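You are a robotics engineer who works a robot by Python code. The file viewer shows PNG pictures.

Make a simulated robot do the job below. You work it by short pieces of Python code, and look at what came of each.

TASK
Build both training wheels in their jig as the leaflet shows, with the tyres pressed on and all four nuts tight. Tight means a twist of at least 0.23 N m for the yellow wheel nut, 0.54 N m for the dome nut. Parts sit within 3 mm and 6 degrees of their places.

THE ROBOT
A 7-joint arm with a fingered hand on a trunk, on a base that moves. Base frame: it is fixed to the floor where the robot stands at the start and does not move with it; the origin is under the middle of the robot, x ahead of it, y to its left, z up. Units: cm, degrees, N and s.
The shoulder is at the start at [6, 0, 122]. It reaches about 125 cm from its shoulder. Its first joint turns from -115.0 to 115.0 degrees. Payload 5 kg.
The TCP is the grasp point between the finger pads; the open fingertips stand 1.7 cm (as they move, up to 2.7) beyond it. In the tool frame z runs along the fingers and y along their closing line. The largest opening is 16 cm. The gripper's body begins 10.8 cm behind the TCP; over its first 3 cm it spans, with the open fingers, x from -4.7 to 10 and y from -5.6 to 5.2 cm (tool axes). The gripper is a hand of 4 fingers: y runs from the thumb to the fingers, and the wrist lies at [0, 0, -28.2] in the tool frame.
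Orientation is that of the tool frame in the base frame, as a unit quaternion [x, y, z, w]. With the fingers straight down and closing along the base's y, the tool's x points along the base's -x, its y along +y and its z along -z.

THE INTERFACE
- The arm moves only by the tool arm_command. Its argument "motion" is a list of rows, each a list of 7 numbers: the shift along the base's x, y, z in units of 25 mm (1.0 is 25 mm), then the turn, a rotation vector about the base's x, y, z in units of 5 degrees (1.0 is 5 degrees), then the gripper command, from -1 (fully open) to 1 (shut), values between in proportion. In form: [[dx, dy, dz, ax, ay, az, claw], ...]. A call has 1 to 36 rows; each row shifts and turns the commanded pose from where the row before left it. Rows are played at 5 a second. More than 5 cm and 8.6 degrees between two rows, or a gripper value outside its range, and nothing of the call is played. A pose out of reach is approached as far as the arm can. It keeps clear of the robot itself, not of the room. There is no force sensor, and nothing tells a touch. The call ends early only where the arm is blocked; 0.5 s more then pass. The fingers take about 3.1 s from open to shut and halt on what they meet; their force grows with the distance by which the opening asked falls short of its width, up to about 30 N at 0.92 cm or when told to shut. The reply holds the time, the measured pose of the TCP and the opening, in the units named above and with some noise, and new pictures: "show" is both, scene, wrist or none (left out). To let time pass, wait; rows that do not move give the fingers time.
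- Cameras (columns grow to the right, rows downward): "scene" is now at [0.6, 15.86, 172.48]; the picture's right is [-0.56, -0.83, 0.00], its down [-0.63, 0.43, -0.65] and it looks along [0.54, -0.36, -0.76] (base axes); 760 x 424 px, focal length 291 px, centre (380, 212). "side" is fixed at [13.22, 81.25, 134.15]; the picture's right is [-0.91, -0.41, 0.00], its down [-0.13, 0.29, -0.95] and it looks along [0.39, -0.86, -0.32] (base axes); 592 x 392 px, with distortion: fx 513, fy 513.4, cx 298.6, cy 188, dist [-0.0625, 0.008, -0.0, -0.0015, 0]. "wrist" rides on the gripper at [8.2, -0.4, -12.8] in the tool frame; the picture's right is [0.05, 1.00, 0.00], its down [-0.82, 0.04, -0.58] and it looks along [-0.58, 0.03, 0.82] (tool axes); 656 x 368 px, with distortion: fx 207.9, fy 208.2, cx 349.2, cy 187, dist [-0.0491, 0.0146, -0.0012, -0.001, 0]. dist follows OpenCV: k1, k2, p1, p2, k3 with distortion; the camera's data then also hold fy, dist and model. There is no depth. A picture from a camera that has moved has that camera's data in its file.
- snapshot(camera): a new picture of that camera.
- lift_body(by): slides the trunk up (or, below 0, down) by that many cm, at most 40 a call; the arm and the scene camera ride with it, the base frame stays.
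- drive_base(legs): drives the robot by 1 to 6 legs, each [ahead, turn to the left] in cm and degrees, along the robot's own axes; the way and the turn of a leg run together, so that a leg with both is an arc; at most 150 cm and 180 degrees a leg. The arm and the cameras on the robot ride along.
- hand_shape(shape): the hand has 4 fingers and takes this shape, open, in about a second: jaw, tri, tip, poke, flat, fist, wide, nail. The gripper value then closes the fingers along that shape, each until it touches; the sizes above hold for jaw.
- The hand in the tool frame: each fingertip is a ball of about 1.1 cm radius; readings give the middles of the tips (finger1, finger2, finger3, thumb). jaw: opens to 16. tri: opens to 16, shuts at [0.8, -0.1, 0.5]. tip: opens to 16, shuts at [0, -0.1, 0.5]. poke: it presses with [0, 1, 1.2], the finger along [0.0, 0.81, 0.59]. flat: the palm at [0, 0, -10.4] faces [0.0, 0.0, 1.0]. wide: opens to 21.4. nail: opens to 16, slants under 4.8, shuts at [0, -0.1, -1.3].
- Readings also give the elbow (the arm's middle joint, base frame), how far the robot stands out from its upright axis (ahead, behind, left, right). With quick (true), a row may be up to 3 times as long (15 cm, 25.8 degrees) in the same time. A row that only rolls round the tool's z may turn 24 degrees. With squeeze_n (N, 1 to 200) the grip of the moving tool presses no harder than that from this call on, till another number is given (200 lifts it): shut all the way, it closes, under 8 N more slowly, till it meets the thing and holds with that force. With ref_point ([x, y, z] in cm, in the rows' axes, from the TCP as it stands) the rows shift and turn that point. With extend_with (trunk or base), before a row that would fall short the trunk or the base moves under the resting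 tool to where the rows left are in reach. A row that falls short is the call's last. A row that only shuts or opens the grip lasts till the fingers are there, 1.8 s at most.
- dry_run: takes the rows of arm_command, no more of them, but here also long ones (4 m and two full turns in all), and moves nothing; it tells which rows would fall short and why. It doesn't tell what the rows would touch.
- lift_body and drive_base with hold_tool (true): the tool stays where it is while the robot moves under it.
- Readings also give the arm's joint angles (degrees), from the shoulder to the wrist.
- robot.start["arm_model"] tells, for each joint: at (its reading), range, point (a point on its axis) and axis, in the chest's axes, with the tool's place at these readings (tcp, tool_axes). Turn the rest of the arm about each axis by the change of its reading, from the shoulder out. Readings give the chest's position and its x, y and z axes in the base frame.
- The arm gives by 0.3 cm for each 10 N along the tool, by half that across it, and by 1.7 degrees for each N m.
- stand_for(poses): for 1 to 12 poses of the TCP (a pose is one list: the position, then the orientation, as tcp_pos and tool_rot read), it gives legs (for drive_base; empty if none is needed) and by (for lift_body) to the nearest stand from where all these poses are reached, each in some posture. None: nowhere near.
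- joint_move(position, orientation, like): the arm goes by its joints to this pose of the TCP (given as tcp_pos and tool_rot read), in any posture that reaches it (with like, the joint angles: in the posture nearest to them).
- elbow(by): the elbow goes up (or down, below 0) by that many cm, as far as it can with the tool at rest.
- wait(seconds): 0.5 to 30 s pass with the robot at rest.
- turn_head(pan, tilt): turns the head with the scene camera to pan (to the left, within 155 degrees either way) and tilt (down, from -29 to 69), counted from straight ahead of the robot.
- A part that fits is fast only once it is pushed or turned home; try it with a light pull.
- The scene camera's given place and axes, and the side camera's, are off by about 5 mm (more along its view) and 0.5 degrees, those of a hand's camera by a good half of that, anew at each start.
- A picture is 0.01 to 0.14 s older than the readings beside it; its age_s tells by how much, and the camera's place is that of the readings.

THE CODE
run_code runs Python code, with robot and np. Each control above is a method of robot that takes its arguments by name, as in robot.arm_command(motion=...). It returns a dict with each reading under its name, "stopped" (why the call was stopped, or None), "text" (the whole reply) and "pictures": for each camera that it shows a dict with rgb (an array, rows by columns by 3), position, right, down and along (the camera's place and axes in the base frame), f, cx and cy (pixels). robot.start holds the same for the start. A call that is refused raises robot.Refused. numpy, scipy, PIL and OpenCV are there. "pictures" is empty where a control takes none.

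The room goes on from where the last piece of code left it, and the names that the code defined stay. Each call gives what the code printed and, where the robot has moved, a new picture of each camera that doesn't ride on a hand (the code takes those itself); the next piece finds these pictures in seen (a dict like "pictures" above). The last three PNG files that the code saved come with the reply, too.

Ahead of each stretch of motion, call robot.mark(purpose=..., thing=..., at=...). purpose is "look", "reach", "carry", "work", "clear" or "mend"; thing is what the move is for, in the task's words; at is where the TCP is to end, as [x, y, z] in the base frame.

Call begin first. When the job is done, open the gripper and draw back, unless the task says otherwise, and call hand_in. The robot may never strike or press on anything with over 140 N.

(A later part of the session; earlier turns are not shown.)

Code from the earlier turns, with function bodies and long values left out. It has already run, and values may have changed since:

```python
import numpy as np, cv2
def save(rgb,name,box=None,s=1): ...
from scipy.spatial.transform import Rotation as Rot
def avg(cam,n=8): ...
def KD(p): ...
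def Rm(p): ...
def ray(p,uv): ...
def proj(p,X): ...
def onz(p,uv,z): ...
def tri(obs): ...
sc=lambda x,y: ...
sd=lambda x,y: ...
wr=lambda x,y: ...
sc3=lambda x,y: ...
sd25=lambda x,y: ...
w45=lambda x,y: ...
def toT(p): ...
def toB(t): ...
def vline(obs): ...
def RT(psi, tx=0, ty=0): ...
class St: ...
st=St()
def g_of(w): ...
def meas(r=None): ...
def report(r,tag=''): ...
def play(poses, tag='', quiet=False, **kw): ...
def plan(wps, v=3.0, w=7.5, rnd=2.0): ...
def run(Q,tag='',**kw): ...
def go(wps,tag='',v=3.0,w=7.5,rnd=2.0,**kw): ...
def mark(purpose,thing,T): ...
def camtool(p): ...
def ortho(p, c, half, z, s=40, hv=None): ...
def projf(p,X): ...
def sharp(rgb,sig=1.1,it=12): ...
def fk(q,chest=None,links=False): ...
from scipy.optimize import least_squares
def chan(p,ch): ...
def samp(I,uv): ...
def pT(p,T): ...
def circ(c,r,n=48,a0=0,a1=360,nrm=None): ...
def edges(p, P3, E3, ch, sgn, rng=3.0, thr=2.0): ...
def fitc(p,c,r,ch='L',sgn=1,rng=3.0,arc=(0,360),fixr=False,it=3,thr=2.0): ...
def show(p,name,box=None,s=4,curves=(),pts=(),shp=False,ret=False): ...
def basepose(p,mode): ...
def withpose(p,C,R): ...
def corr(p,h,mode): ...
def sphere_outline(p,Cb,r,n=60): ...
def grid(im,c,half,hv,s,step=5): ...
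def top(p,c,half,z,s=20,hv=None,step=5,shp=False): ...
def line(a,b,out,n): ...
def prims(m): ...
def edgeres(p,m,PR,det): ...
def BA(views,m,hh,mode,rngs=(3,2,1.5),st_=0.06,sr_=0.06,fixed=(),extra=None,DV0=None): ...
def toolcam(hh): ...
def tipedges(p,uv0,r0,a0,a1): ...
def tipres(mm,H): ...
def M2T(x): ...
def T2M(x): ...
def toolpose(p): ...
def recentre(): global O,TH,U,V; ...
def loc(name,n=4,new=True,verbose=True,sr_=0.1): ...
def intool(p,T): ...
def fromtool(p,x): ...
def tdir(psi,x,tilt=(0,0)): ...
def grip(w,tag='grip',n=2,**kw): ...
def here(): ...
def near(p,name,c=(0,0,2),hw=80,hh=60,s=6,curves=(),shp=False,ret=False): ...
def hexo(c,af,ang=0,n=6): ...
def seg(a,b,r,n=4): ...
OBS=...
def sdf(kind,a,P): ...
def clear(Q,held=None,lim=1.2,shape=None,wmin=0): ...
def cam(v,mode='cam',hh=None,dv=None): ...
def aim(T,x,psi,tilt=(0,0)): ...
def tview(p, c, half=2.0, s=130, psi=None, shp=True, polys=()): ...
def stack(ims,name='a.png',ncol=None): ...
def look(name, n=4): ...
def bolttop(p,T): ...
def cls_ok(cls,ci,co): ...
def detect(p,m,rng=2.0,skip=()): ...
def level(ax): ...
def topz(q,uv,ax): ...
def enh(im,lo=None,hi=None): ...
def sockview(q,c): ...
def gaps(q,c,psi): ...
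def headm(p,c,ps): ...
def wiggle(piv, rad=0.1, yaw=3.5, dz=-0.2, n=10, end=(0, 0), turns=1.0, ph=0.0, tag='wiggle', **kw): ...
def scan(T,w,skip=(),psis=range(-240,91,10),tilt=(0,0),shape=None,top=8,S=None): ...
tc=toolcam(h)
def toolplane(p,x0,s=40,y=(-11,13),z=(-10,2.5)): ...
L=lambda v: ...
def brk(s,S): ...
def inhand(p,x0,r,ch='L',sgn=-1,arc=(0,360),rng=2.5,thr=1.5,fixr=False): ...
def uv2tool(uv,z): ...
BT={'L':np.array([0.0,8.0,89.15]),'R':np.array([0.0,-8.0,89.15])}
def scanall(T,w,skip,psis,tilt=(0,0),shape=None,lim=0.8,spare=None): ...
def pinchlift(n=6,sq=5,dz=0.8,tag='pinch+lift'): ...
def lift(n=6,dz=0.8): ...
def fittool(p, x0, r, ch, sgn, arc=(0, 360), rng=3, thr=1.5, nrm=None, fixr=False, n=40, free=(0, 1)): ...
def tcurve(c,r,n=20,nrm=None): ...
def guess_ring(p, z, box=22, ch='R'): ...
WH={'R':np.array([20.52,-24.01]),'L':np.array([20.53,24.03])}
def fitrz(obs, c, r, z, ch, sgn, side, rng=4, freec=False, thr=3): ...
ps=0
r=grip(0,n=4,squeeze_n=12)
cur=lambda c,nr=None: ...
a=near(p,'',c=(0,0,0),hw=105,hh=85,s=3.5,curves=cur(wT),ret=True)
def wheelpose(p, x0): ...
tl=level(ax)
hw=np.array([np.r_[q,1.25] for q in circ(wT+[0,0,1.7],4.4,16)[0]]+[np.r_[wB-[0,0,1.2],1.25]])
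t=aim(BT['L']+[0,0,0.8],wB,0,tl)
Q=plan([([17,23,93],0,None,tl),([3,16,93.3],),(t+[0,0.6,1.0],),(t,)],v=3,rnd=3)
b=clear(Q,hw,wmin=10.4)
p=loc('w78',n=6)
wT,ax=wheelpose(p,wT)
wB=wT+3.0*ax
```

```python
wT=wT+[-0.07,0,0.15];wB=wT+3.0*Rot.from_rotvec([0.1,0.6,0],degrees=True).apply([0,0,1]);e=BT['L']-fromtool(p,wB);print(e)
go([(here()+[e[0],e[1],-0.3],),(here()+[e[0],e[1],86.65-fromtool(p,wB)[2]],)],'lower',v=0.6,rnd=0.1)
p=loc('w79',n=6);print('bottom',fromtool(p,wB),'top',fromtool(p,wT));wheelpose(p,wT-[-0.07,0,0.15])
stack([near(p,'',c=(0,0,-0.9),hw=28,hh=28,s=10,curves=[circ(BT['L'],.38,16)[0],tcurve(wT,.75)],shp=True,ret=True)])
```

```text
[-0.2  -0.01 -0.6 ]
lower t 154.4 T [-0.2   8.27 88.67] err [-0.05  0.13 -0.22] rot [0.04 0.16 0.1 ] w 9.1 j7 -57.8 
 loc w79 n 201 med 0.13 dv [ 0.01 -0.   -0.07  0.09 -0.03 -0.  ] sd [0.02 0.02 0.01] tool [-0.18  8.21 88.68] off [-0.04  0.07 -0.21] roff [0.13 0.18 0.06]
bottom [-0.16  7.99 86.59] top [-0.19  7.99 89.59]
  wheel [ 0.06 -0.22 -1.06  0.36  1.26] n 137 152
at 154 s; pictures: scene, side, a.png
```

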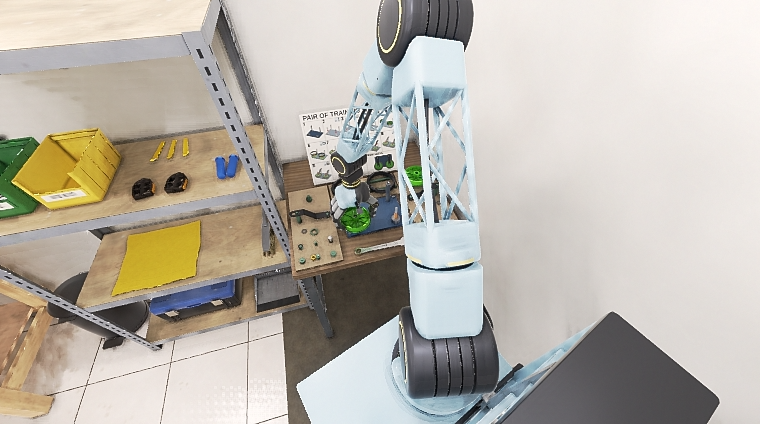

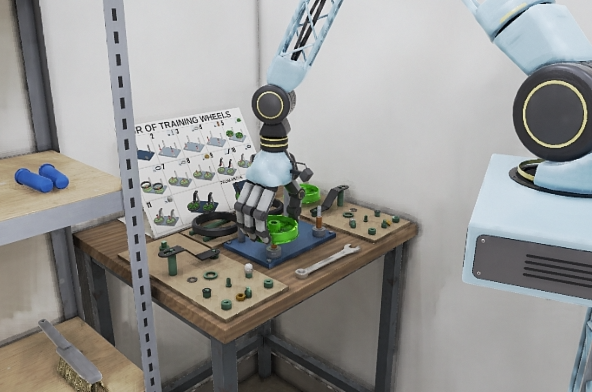

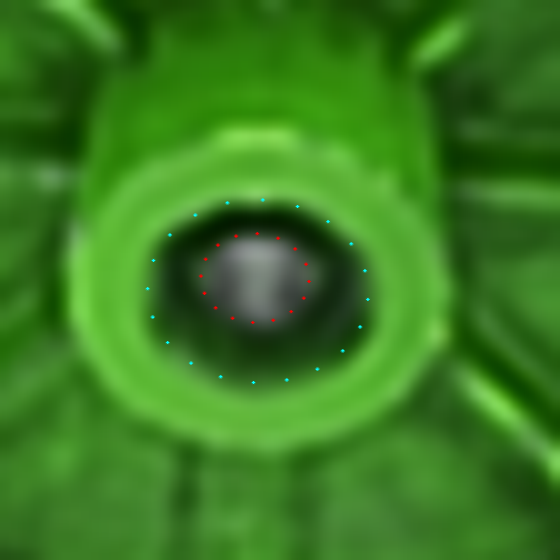

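```python
go([(here()+[0.13,0.0,-0.03],),(here()+[0.13,0.0,-0.75],)],'lower',v=0.2,rnd=0.03)
p=loc('w80',n=6);print('bottom',fromtool(p,wB),'top',fromtool(p,wT));wheelpose(p,wT-[-0.07,0,0.15])
stack([near(p,'',c=(0,0,-0.9),hw=28,hh=28,s=8,curves=[circ(BT['L'],.38,16)[0],tcurve(wT,.75)],shp=True,ret=True)])
```

```text
lower t 156.1 T [ 0.02  8.14 88.23] err [0.04 0.   0.09] rot [0.04 0.16 0.1 ] w 9.08 j7 -57.9 
 loc w80 n 198 med 0.19 dv [-0.01 -0.08 -0.13 -0.   -0.03  0.14] sd [0.02 0.02 0.01] tool [ 0.13  8.13 88.25] off [ 0.14 -0.01  0.11] roff [0.14 0.16 0.07]
bottom [ 0.15  7.91 86.16] top [ 0.12  7.91 89.16]
  wheel [ 0.05 -0.22 -1.1   0.72  1.78] n 129 143
at 156 s; pictures: scene, side, a.png
```

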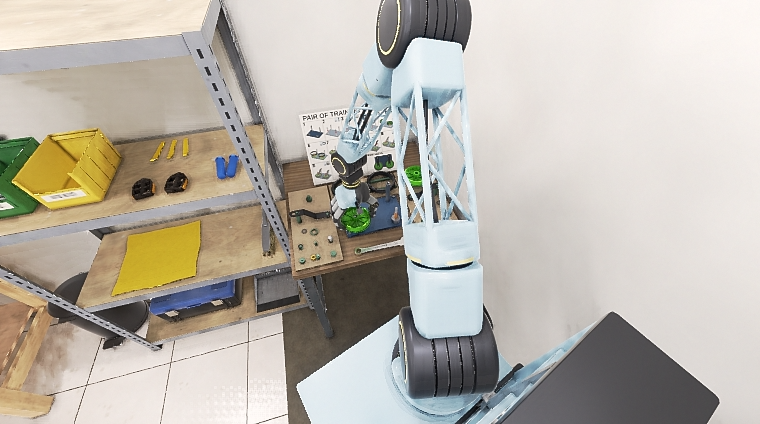

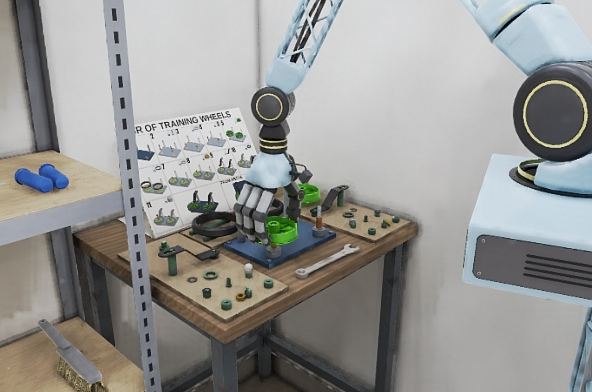

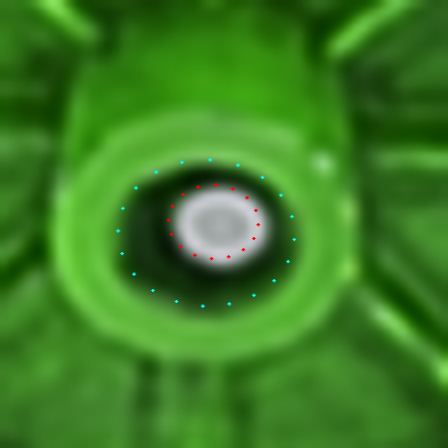

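```python
wiggle(wB,rad=0.03,yaw=3,dz=0.05,n=6,end=(-0.08,0.09))
p=loc('w81',n=6);print('bottom',fromtool(p,wB),'top',fromtool(p,wT));wheelpose(p,wT-[-0.07,0,0.15])
stack([near(p,'',c=(0,0,-0.9),hw=28,hh=28,s=8,curves=[circ(BT['L'],.38,16)[0],tcurve(wT,.75)],shp=True,ret=True)])
```

```text
wiggle t 157.7 T [-0.25  8.39 88.08] err [-0.15  0.16 -0.11] rot [0.15 0.18 0.22] w 9.08 j7 -57.8 
 loc w81 n 202 med 0.12 dv [ 0.01  0.01  0.04  0.01  0.03 -0.07] sd [0.02 0.02 0.01] tool [-0.1   8.27 88.12] off [-0.    0.04 -0.07] roff [0.11 0.25 0.22]
bottom [-0.08  8.05 86.03] top [-0.11  8.06 89.03]
  wheel [ 0.06 -0.23 -1.08  0.24  1.53] n 132 143
at 158 s; pictures: scene, side, a.png
```

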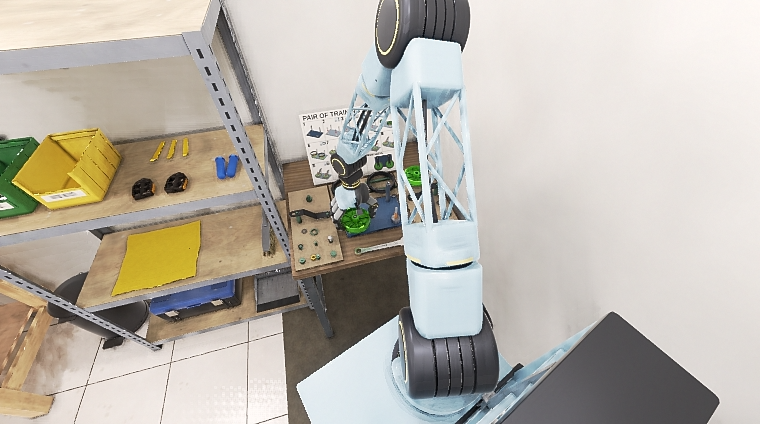

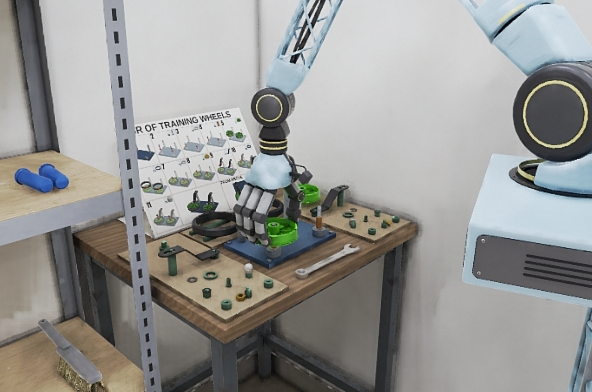

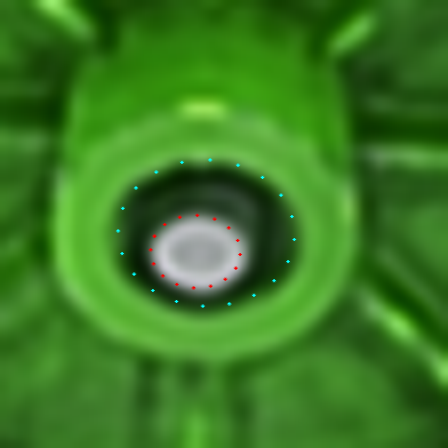

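```python
wiggle(wB,rad=0.0,yaw=2,dz=-0.6,n=5,end=(0.03,-0.04))
p=loc('w82',n=6);print('bottom',fromtool(p,wB),'top',fromtool(p,wT));wheelpose(p,wT-[-0.07,0,0.15])
stack([near(p,'',c=(0,0,-0.9),hw=28,hh=28,s=7,curves=[circ(BT['L'],.38,16)[0],tcurve(wT,.75)],shp=True,ret=True)])
```

```text
wiggle t 159.1 T [-0.13  8.19 87.47] err [-0.07  0.   -0.12] rot [-0.02 -0.2  -0.01] w 9.08 j7 -57.1 
 loc w82 n 198 med 0.17 dv [ 0.1  -0.06  0.   -0.06  0.08 -0.04] sd [0.02 0.02 0.01] tool [ 0.04  8.22 87.48] off [ 0.11  0.03 -0.1 ] roff [ 0.06 -0.03 -0.05]
bottom [ 0.07  7.99 85.4 ] top [ 0.03  8.   88.4 ]
  wheel [ 0.06 -0.23 -1.06  0.25  1.32] n 99 130
at 159 s; pictures: scene, side, a.png
```

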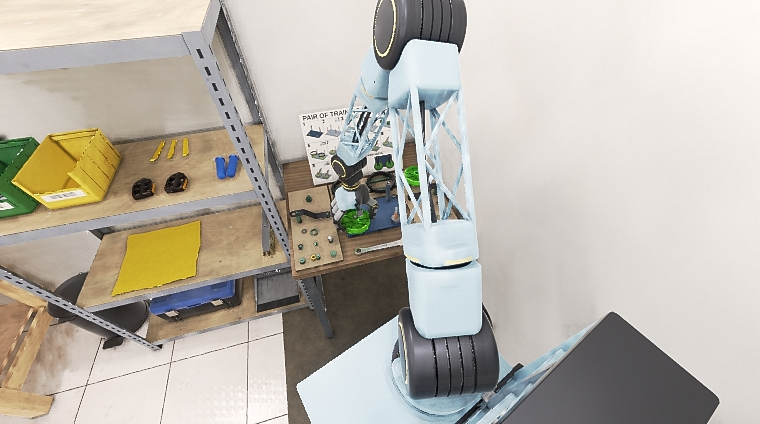

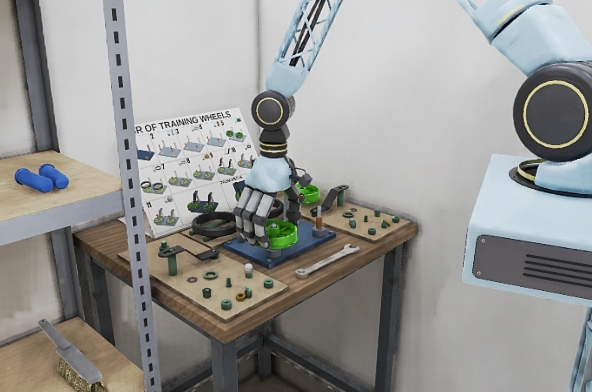

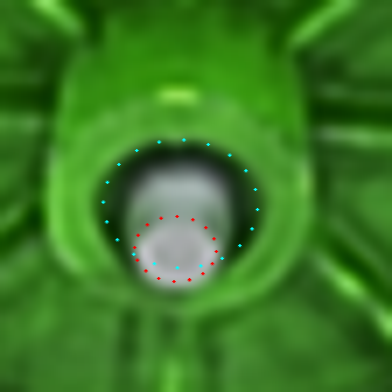

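```python
go([(here()+[-0.04,0,-1.95],)],'seat',v=0.5)
p=loc('w83',n=4);print('bottom',fromtool(p,wB),'top',fromtool(p,wT))
mark('clear','left wheel',[0,8,93])
r=grip(12.6,n=3)
p=loc('w84',n=6);x,ax=wheelpose(p,wT+[0.07,0,0]);print('hub top',fromtool(p,x+[-0.07,0,0.15]))
f=fitc(p,BT['L'],0.38,'B',1,rng=4,thr=2);print(f and (f['c'],f['n']))
stack([near(p,'',c=(0,0,-0.9),hw=100,hh=85,s=4,curves=[circ(BT['L'],.38,16)[0],circ([0,8,86.3],.75,20)[0],circ([0,8,85.93],5.2,60)[0]],shp=True,ret=True)])
```

```text
seat t 160.6 T [-0.02  8.22 85.48] err [ 0.09  0.03 -0.16] rot [-0.06  0.03  0.1 ] w 9.08 j7 -56.5 
 loc w83 n 182 med 0.12 dv [ 0.1   0.07 -0.17  0.07  0.02  0.01] sd [0.02 0.02 0.01] tool [ 0.    8.17 85.51] off [ 0.11 -0.02 -0.13] roff [0.05 0.02 0.19]
bottom [ 0.03  7.94 83.42] top [-0.01  7.96 86.42]
grip t 162.6 T [-0.14  8.1  85.51] err [-0.04 -0.09 -0.13] rot [-0.06  0.03  0.1 ] w 12.52 j7 -56.5 
  tips [-0.01, 7.42, 0.59] [-0.04, -7.57, 0.36]
 loc w84 n 187 med 0.13 dv [ 0.1   0.08 -0.18  0.04  0.01  0.02] sd [0.01 0.02 0.01] tool [ 0.    8.11 85.52] off [ 0.11 -0.08 -0.12] roff [-0.02 -0.02  0.18]
  wheel [ 0.04 -0.15 -0.84 -0.22  2.34] n 122 164
hub top [ 0.02  7.96 86.21]
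(array([ 0.06,  8.  , 89.15]), 43)
at 163 s; pictures: scene, side, a.png
```

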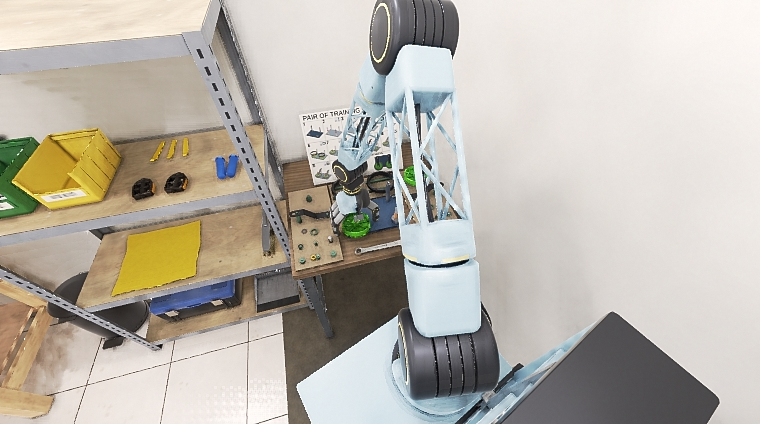

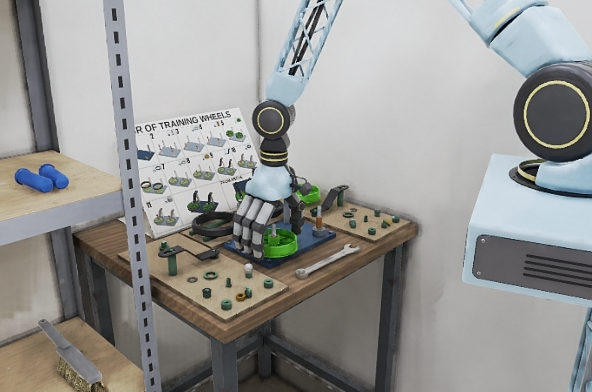

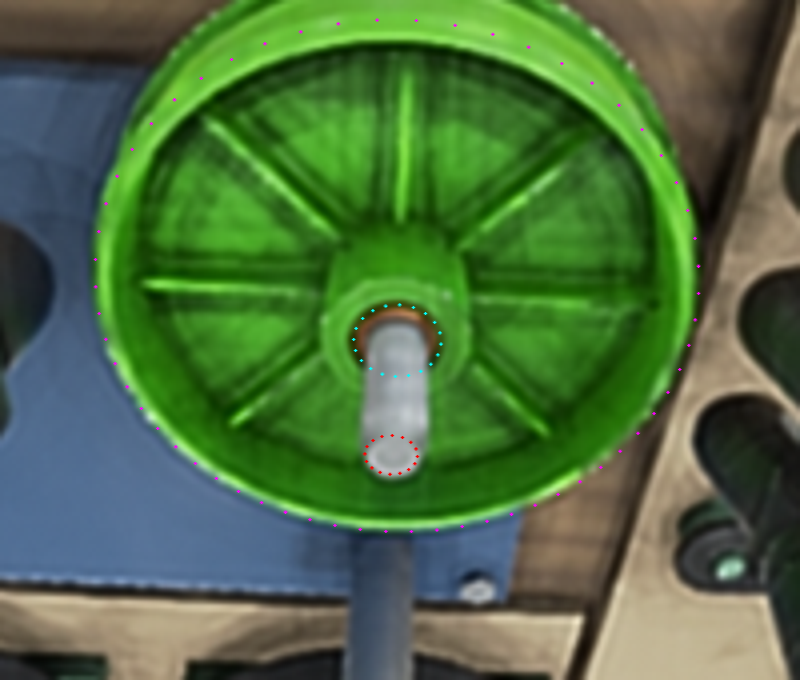

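```python
BT['L']=np.array([0.03,7.99,89.15]);OBS['whlL']=('cyl',[0,8,5.3,85.85])
mark('reach','right wheel',[*WH['R'],84.3])
st.off=np.array([0.0,-0.05,-0.12]);ps=0
t=aim([*WH['R'],83.8],[0,-0.2,0.5],ps)
Q=plan([(here()+[0,0,6.5],None,None,(0,0)),([2,-3,95.3],),([13,-20,95.3],),(t+[0,0,7.5],ps,12.6),(t+[0,0,3.2],ps)],v=3.2,rnd=3);b=clear(Q,lim=1.5);
if min([v[0] for v in b.values()]+[9])>0.4:
    run(Q,'reach');print('elbow',toT(st.last['elbow']))
    p=loc('w85');f=fitc(p,[*WH['R'],85.07],0.7,'G',-1,rng=4);print(f['c'],f['r'],f['n'],intool(p,f['c']))
    show(p,'a.png',None,1.8,[circ([*WH['R'],84.7],5.2,60)[0]])
```

```text
clear: {'pegDL': (1.19, '0%', [3.0, 7.0, 1.0]), 'whlL': (0.84, '0%', [0.0, -8.0, 0.0]), 'postR': (1.14, '61%', [0.0, 7.0, 1.0])}
reach t 166.7 T [ 20.88 -23.8   87.14] err [ 0.36 -0.04 -0.48] rot [ 0.04 -0.23  0.1 ] w 12.52 j7 -93.3 
elbow [-17.44 -19.93 140.87]
 loc w85 n 91 med 0.12 dv [ 0.01  0.03 -0.15  0.02  0.03  0.02] sd [0.04 0.04 0.02] tool [ 20.98 -23.85  87.24] off [ 0.46 -0.09 -0.38] roff [ 0.16 -0.16  0.12]
[ 20.57 -24.02  85.07] 0.7446907948321255 37 [ 0.41 -0.17  2.17]
at 167 s; pictures: scene, side, a.png
```

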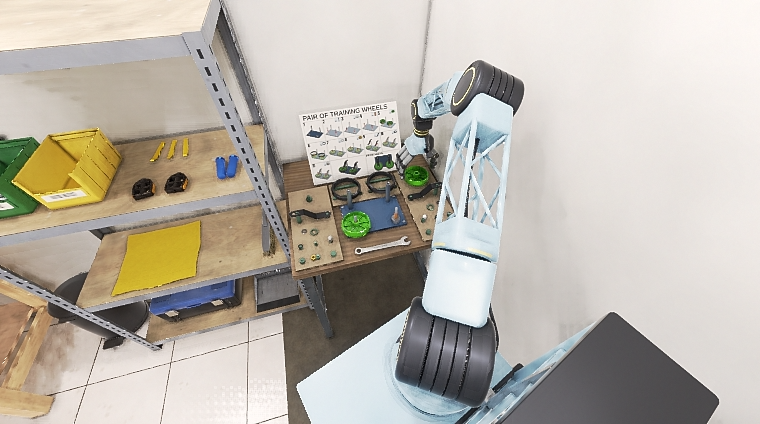

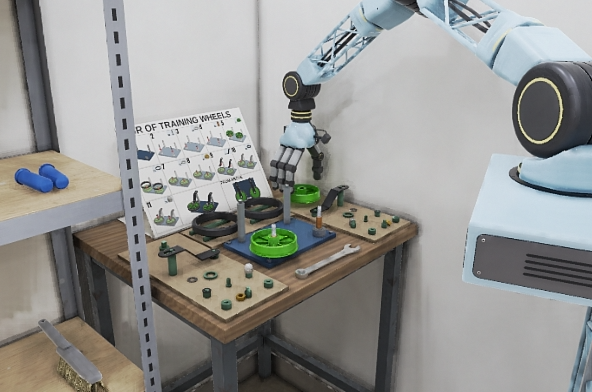

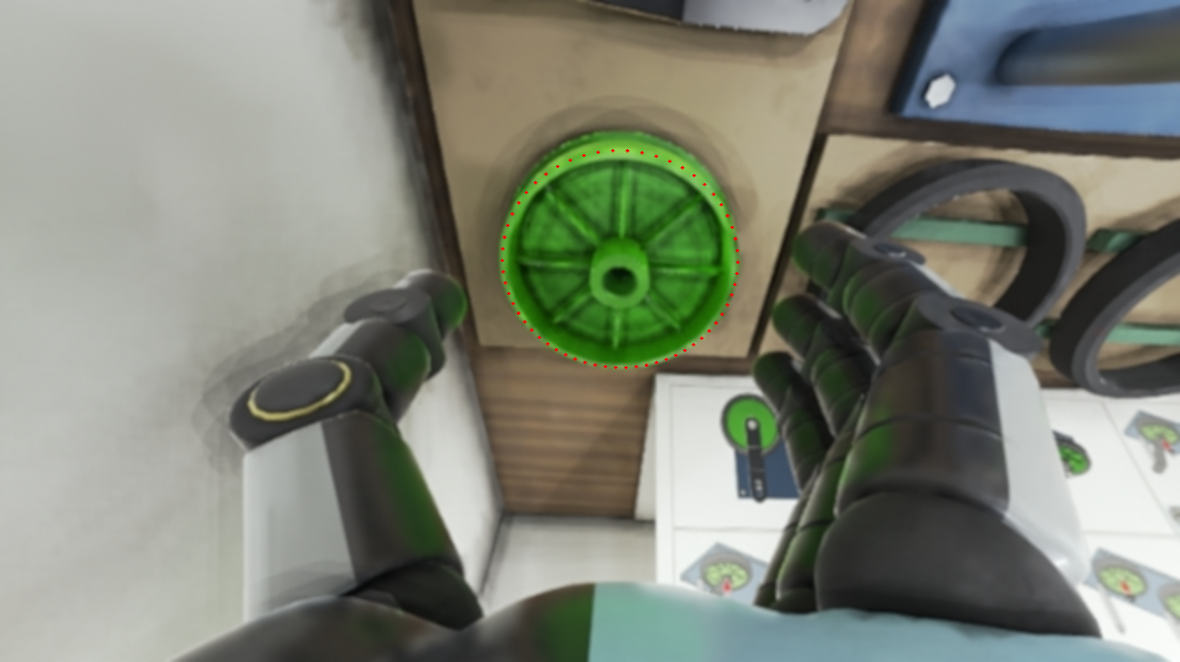

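```python
print(st.last['chest position'],st.last['joint angles'],st.last['trunk travel left (down, up)'])
t=aim([*WH['R'],83.8],[0,-0.2,0.5],0)
r=go([(t+[0,0,1.8],),(t,)],'down',v=1.0,rnd=0.5)
p=loc('w86');wT=intool(p,[*WH['R'],85.07]);print(wT,r['fingertips']);wheelpose(p,wT)
```

```text
[0.14, -0.04, 122.0] [51.3, 63.4, 24.4, 70.4, -27.8, 51.8, -93.3] [-57.5, 41.5]
down t 168.2 T [ 20.18 -23.52  84.36] err [ 0.12  0.19 -0.32] rot [ 0.13 -0.09  0.1 ] w 12.52 j7 -92.8 
 loc w86 n 73 med 0.20 dv [ 0.01 -0.06 -0.08  0.01 -0.01  0.02] sd [0.03 0.03 0.01] tool [ 20.31 -23.65  84.35] off [ 0.25  0.07 -0.33] roff [ 0.15 -0.09  0.09]
[-0.21 -0.36 -0.72] [[2.98, 7.34, 0.64], [-0.01, 7.42, 0.59], [-3.01, 7.27, 0.73], [-0.04, -7.57, 0.36]]
  wheel [-0.12 -0.37 -0.92  0.12  1.61] n 134 154
at 168 s; pictures: scene, side
```

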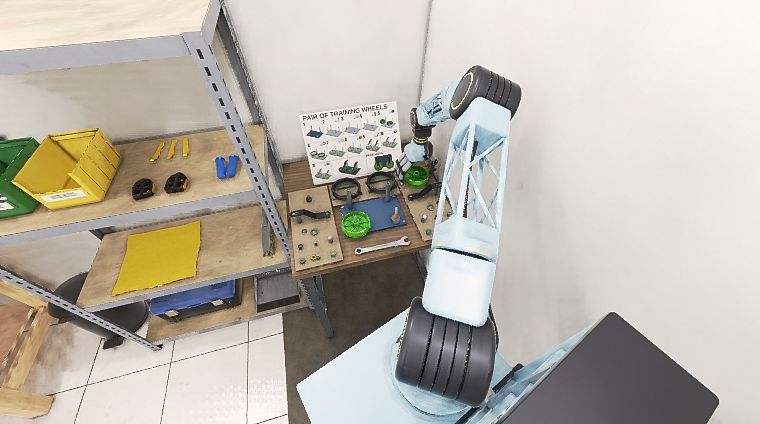

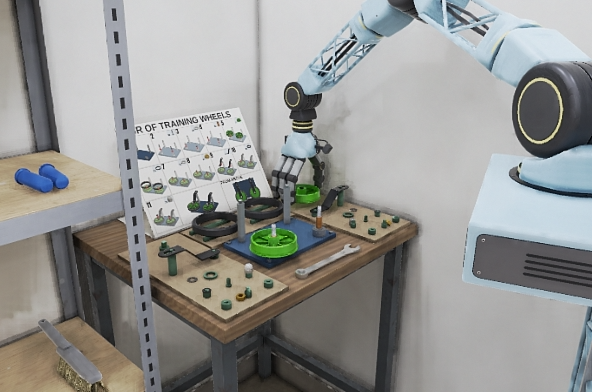

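```python
r=grip(0,n=4,squeeze_n=12)
mark('carry','right wheel',[0,-8,85.6])
lift(5,0.9)
p=loc('w87',n=6);print(st.last['fingertips'])
def wheelfix(p,x0):
    x,ax=wheelpose(p,x0);x=x+[-0.08,0,0.18];ax=Rot.from_rotvec([0,-1.0,0],degrees=True).apply(ax);return x,x+3.0*ax,ax
wT,wB,ax=wheelfix(p,wT+[0,0.1,0]);z0=intool(L('w86'),[*WH['R'],85.07]);tl=level(ax);print(wT,wB,tl)
OBS['wheelR']=('cyl',[*WH['R'],1.2,84.0])
st.off=np.array([0.08,0.03,-0.2])
t=aim(BT['R']+[0,0,0.9],wB,0,tl)
Q=plan([([16,-23.8,93.2],0,None,tl),([2,-19,93.4],),(t+[0,-0.6,1.0],),(t,)],v=3,rnd=3);b=clear(Q,hw,wmin=10.4)
if min([v[0] for v in b.values()]+[9])>0.4:
    run(Q,'carry');p=loc('w88',n=6);wT,wB,ax=wheelfix(p,z0);print('bottom',fromtool(p,wB),'top',fromtool(p,wT))
    show(p,'a.png',None,1.5,[np.vstack([d[1] for d in p['det'].values()])])
```

```text
grip t 170.5 T [ 20.13 -23.55  84.44] err [ 0.07  0.16 -0.24] rot [ 0.04 -0.23  0.1 ] w 9.14 j7 -92.8 
  tips [0.02, 5.79, 0.7] [0.08, -6.63, 0.38]
lift t 171.9 T [ 20.02 -23.54  89.05] err [-0.04  0.18 -0.13] rot [ 0.04 -0.23  0.1 ] w 9.09 j7 -92.6 
 loc w87 n 76 med 0.13 dv [ 0.17  0.06 -0.08  0.04 -0.02  0.01] sd [0.04 0.04 0.02] tool [ 20.21 -23.69  89.04] off [ 0.15  0.03 -0.14] roff [ 0.17 -0.17  0.04]
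[[2.96, 4.87, 0.61], [0.0, 5.92, 0.57], [-2.99, 5.22, 0.64], [0.01, -6.51, 0.42]]
  wheel [-0.15 -0.26 -0.78  1.22  0.83] n 78 120
[-0.23 -0.26 -0.6 ] [-0.24 -0.32  2.4 ] (np.float64(-1.2150685358275755), np.float64(0.17111476816942137))
  clear: {}
carry t 175.0 T [-0.29 -7.65 92.61] err [ 0.05  0.09 -0.05] rot [ 0.16 -0.06 -0.01] w 9.09 j7 -77.4 
 loc w88 n 158 med 0.12 dv [ 0.07 -0.02 -0.07 -0.01 -0.05  0.04] sd [0.02 0.02 0.01] tool [-0.25 -7.59 92.53] off [ 0.09  0.15 -0.13] roff [ 0.21 -0.02  0.15]
  wheel [-0.16 -0.27 -0.83  0.26  0.43] n 122 149
bottom [ 0.02 -7.81 90.18] top [-0.01 -7.88 93.18]
at 175 s; pictures: scene, side, a.png
```

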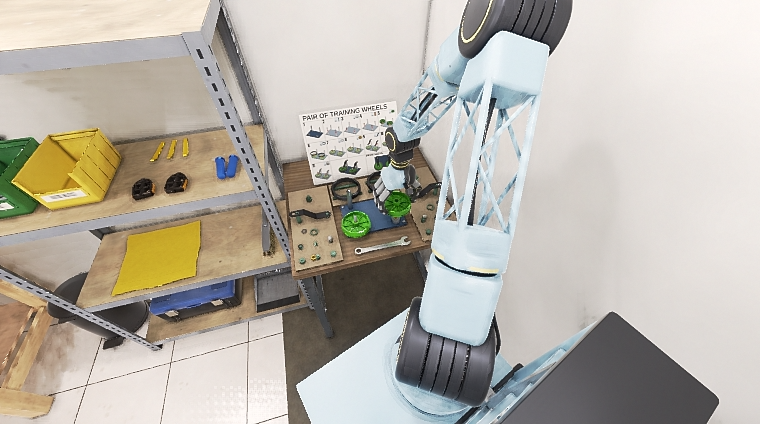

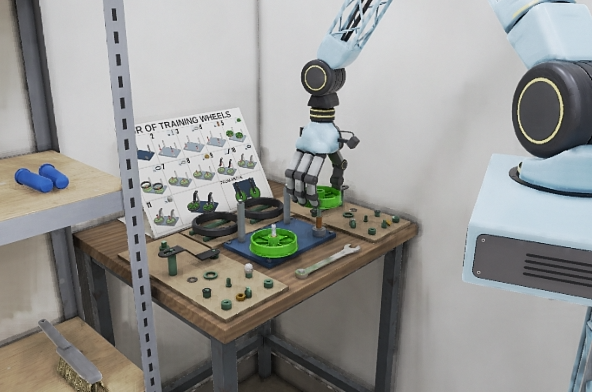

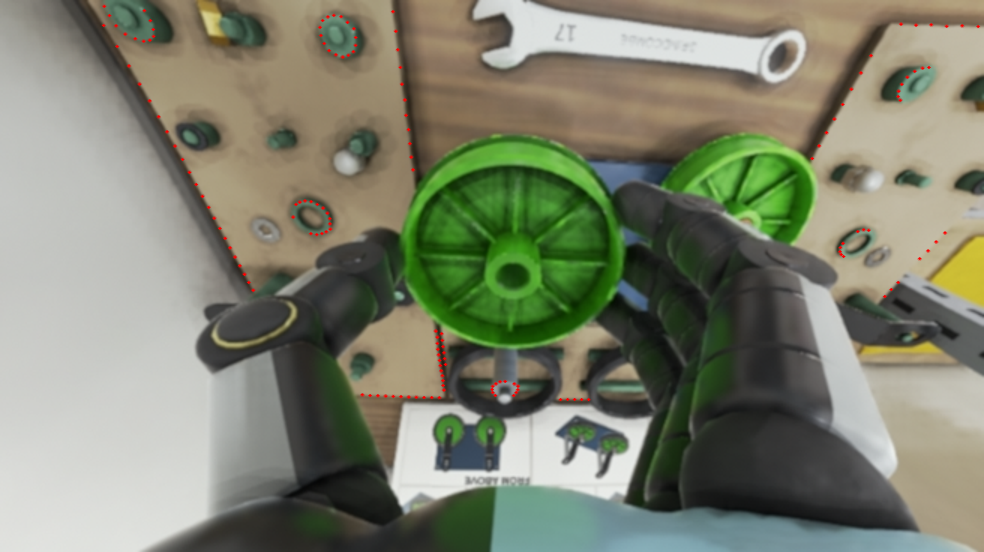

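```python
tl=(-0.4,0.3)
t=aim([BT['R'][0],BT['R'][1],86.55],wB,0,tl)
go([(t+[0,0,3.2],0,None,tl),(t,)],'lower',v=0.6,rnd=0.1)
p=loc('w89',n=6);wT,wB,ax=wheelfix(p,z0);print('bottom',fromtool(p,wB),'top',fromtool(p,wT))
stack([near(p,'',c=(0,0,-0.9),hw=28,hh=28,s=8,curves=[circ(BT['R'],.38,16)[0],tcurve(wT,.75)],shp=True,ret=True)])
```

```text
lower t 176.9 T [-0.45 -7.76 88.94] err [-0.09  0.12 -0.09] rot [0.22 0.15 0.22] w 9.09 j7 -75.4 
 loc w89 n 172 med 0.12 dv [ 0.05 -0.03 -0.09 -0.03 -0.02  0.06] sd [0.02 0.02 0.01] tool [-0.31 -7.91 88.92] off [ 0.05 -0.03 -0.1 ] roff [0.32 0.11 0.14]
  wheel [-0.16 -0.26 -0.81  0.75  0.59] n 110 136
bottom [-0.06 -8.18 86.54] top [-0.06 -8.18 89.54]
at 177 s; pictures: scene, side, a.png
```

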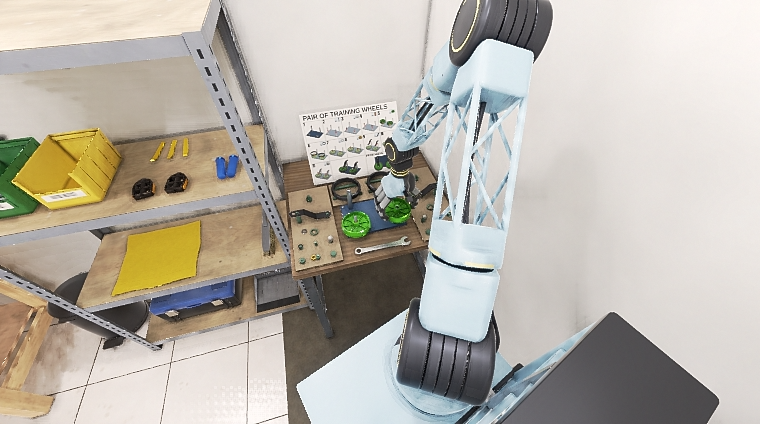

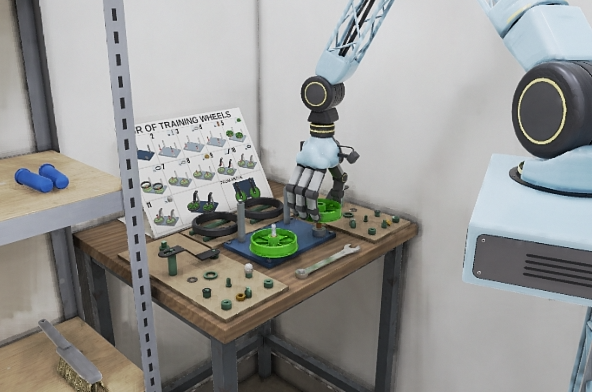

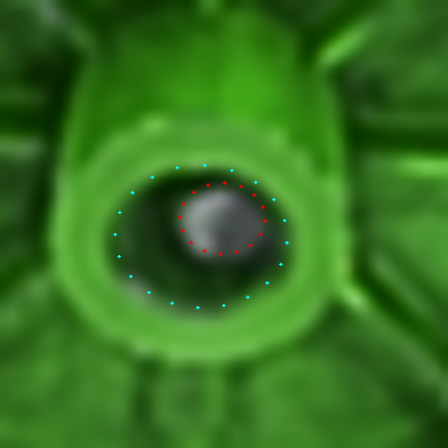

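```python
c0=here()+tdir(0,wB,st.tilt);Q=[]
for dx,dy,dz,ps in[(0.02,0.1,-0.03,0),(0.02,0.15,-0.1,0),(0.02,0.15,-0.25,2),(0.02,0.15,-0.4,-1),(0.02,0.15,-0.55,-3),(0.02,0.15,-0.65,0),(0.02,0.15,-0.72,2),(0.02,0.15,-0.75,0)]:
    Q.append(np.r_[c0+[dx,dy,dz]-tdir(ps,wB,st.tilt),ps,st.tilt,st.g])
run(np.array(Q),'lower')
p=loc('w90',n=6);wheelfix(p,z0);print('bottom',fromtool(p,wB),'top',fromtool(p,wT))
stack([near(p,'',c=(0,0,-0.9),hw=28,hh=28,s=7,curves=[circ(BT['R'],.38,16)[0],tcurve(wT,.75)],shp=True,ret=True)])
```

```text
lower t 179.0 T [-0.28 -7.67 88.28] err [0.06 0.06 0.  ] rot [ 0.3  -0.3   0.33] w 9.05 j7 -74.8 
 loc w90 n 179 med 0.12 dv [-0.01  0.05  0.02  0.04  0.2   0.04] sd [0.02 0.02 0.01] tool [-0.29 -7.69 88.22] off [ 0.05  0.05 -0.05] roff [ 0.28 -0.14  0.32]
  wheel [-0.15 -0.26 -0.84  0.45  0.68] n 108 133
bottom [-0.03 -7.96 85.85] top [-0.05 -7.95 88.85]
at 179 s; pictures: scene, side, a.png
```

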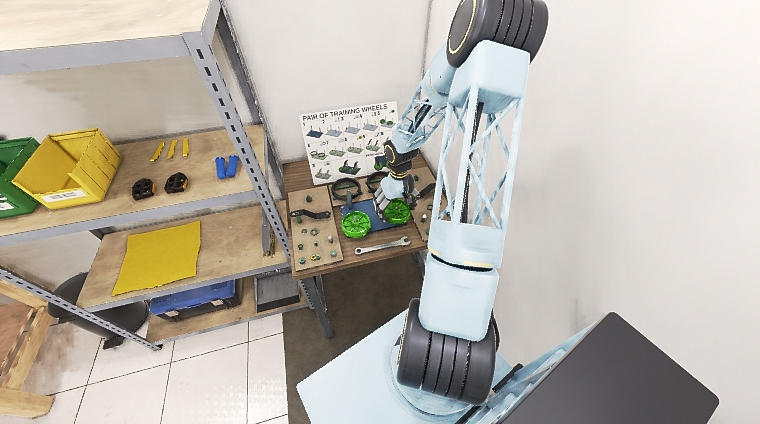

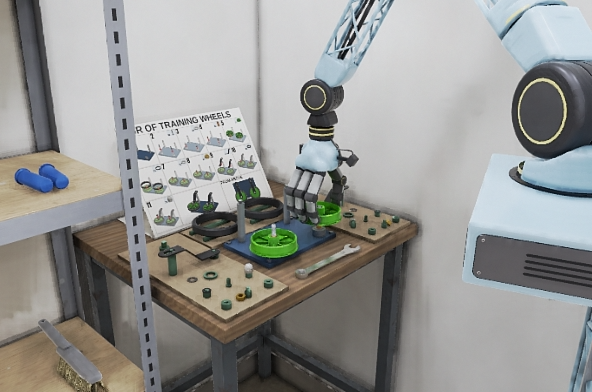

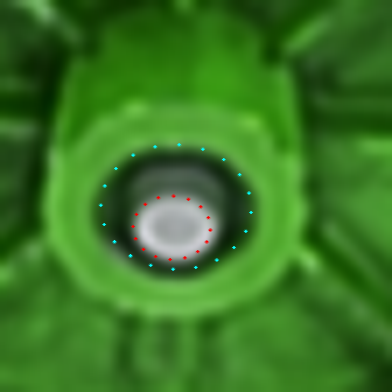

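```python
go([(here()+[0.0,-0.03,-2.45],)],'seat',v=0.55)
p=loc('w91',n=4);print('bottom',fromtool(p,wB),'top',fromtool(p,wT))
mark('clear','right wheel',[0,-8,93])
r=grip(12.8,n=3);OBS['whlR']=('cyl',[0,-8,5.3,85.85])
p=loc('w92',n=6);x,_,ax=wheelfix(p,wT+[0.07,0,0]);print('hub top',fromtool(p,x))
f=fitc(p,BT['R'],0.38,'B',1,rng=4,thr=2);print(f and (f['c'],f['n']))
a=near(p,'',c=(0,0,-0.9),hw=100,hh=85,s=3,curves=[circ(BT['R'],.38,16)[0],circ([0,-8,86.2],.75,20)[0],circ([0,-8,85.85],5.2,60)[0]],shp=True,ret=True)
TY={}
for S,s,vs_ in(('L',1,['w75','w13','w78','w44','w85']),('R',-1,['w85','w13','w88','w1','w2'])):
    ob=[L(v) for v in vs_];print(S);x=fitrz(ob,[21,7.7*s],6.0,84.2,'L',-1,'far',freec=True,thr=5);TY[S]=x
    y=fitrz(ob,x[2:],6.0,82.0,'R',-1,'near',thr=5);y2=fitrz(ob,x[2:],5.2,84.2,'R',1,'near',thr=5);y3=fitrz(ob,x[2:],5.2,82.0,'R',1,'far',thr=5)
    if S=='L': cu=[circ([*x[2:],q[1]],q[0],60)[0] for q in(x,y,y2,y3)]
stack([a,show(L('w75'),'',(50,50,260,210),3.2,cu,shp=True,ret=True)])
```

```text
seat t 180.6 T [-0.45 -7.79 85.63] err [-0.11 -0.03 -0.2 ] rot [ 0.3  -0.3   0.33] w 9.05 j7 -73.9 
 loc w91 n 160 med 0.12 dv [ 0.12  0.06 -0.16 -0.09  0.01  0.04] sd [0.02 0.02 0.01] tool [-0.25 -7.8  85.67] off [ 0.09 -0.04 -0.16] roff [ 0.25 -0.27  0.29]
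bottom [ 0.01 -8.08 83.29] top [-0.01 -8.07 86.29]
grip t 182.8 T [-0.46 -7.81 85.65] err [-0.12 -0.05 -0.18] rot [ 0.19 -0.32  0.33] w 12.85 j7 -73.9 
  tips [0.09, 7.45, 0.69] [-0.01, -7.71, 0.35]
 loc w92 n 163 med 0.12 dv [ 0.12  0.06 -0.17 -0.09  0.01  0.05] sd [0.02 0.02 0.01] tool [-0.27 -7.81 85.69] off [ 0.07 -0.05 -0.14] roff [ 0.22 -0.27  0.3 ]
  wheel [-0.15 -0.26 -0.67  0.94  0.76] n 119 157
hub top [-0.04 -8.07 86.18]
(array([ 0.04, -8.01, 89.15]), 48)
L
  r 5.91 z 84.21 c [20.99  7.77] n 131 138
  r 6.22 z 82.29 c [20.99  7.77] n 85 111
  r 5.44 z 84.22 c [20.99  7.77] n 100 119
  r 5.20 z 82.26 c [20.99  7.77] n 105 139
R
  r 6.19 z 84.07 c [20.82 -7.85] n 100 124
  r 6.24 z 82.53 c [20.82 -7.85] n 71 100
  r 5.24 z 84.14 c [20.82 -7.85] n 72 113
  r 5.35 z 82.26 c [20.82 -7.85] n 97 150
at 183 s; pictures: scene, side, a.png
```

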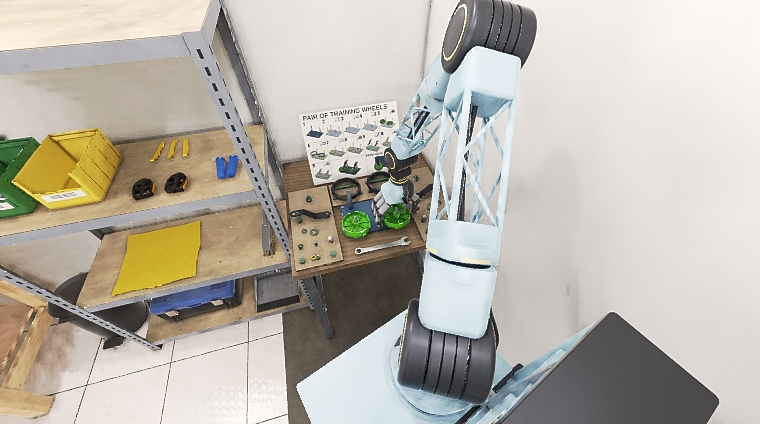

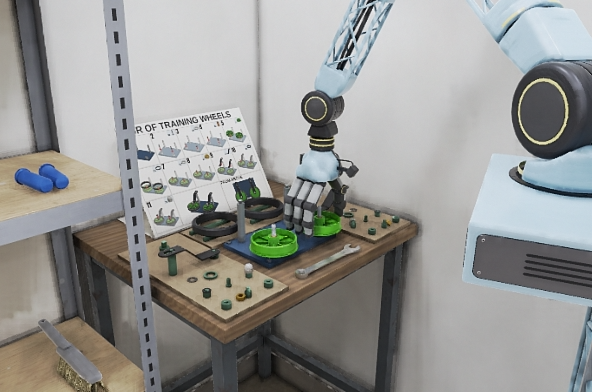

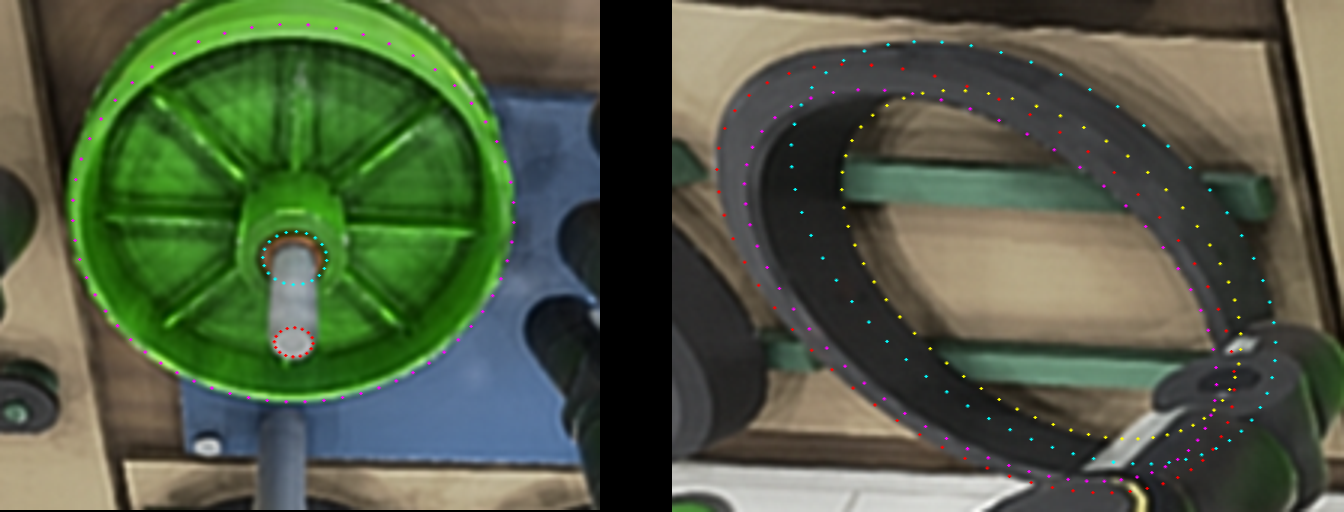

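```python
BT['R']=np.array([0.02,-8.0,89.15]);TY={'L':np.array([21.0,7.77]),'R':np.array([21.0,-7.77])}
for s,S in((1,'L'),(-1,'R')): OBS['tyre'+S]=('cyl',[*TY[S],6.2,84.2])
mark('reach','left tyre',[*TY['L'],83.95])
st.off=np.array([0.15,0.03,-0.2]);ps=-22
t=aim([*TY['L'],83.45],[0,-0.2,0.5],ps)
Q=plan([(here()+[0,0,7],None,None,(0,0)),([3,-6,96],),([17,5.5,96],ps,14),(t+[0,0,8],ps,14),(t+[0,0,3.2],ps)],v=3.2,rnd=3);b=clear(Q,lim=1.2);
if min([v[0] for v in b.values()]+[9])>0.4:
    run(Q,'reach')
    p=loc('w93');x=fitrz([p],TY['L'],5.3,84.2,'R',1,'near',freec=False);
    show(p,'a.png',None,2,[circ([*TY['L'],84.2],5.4,60)[0],circ([*TY['L'],82.25],5.25,60)[0],circ([*TY['L'],84.2],5.95,60)[0]])
    clear(plan([(aim([*TY['L'],83.45],[0,-0.2,0.5],ps),)]))
```

```text
clear: {'whlR': (0.9, '2%', [0.0, -8.0, 0.0])}
reach t 186.3 T [20.72  7.94 87.22] err [-0.21  0.02 -0.13] rot [-0.   -0.11  0.02] w 13.91 j7 -50.1 
 loc w93 n 145 med 0.13 dv [ 0.02 -0.07  0.01  0.05 -0.07  0.05] sd [0.02 0.01 0.01] tool [20.81  7.8  87.26] off [-0.11 -0.13 -0.09] roff [ 0.12 -0.15  0.19]
  r 5.18 z 83.60 c [21.    7.77] n 17 28
  clear: {'tyreL': (0.47, '88%', [0.0, -8.0, 0.0])}
at 186 s; pictures: scene, side, a.png
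```

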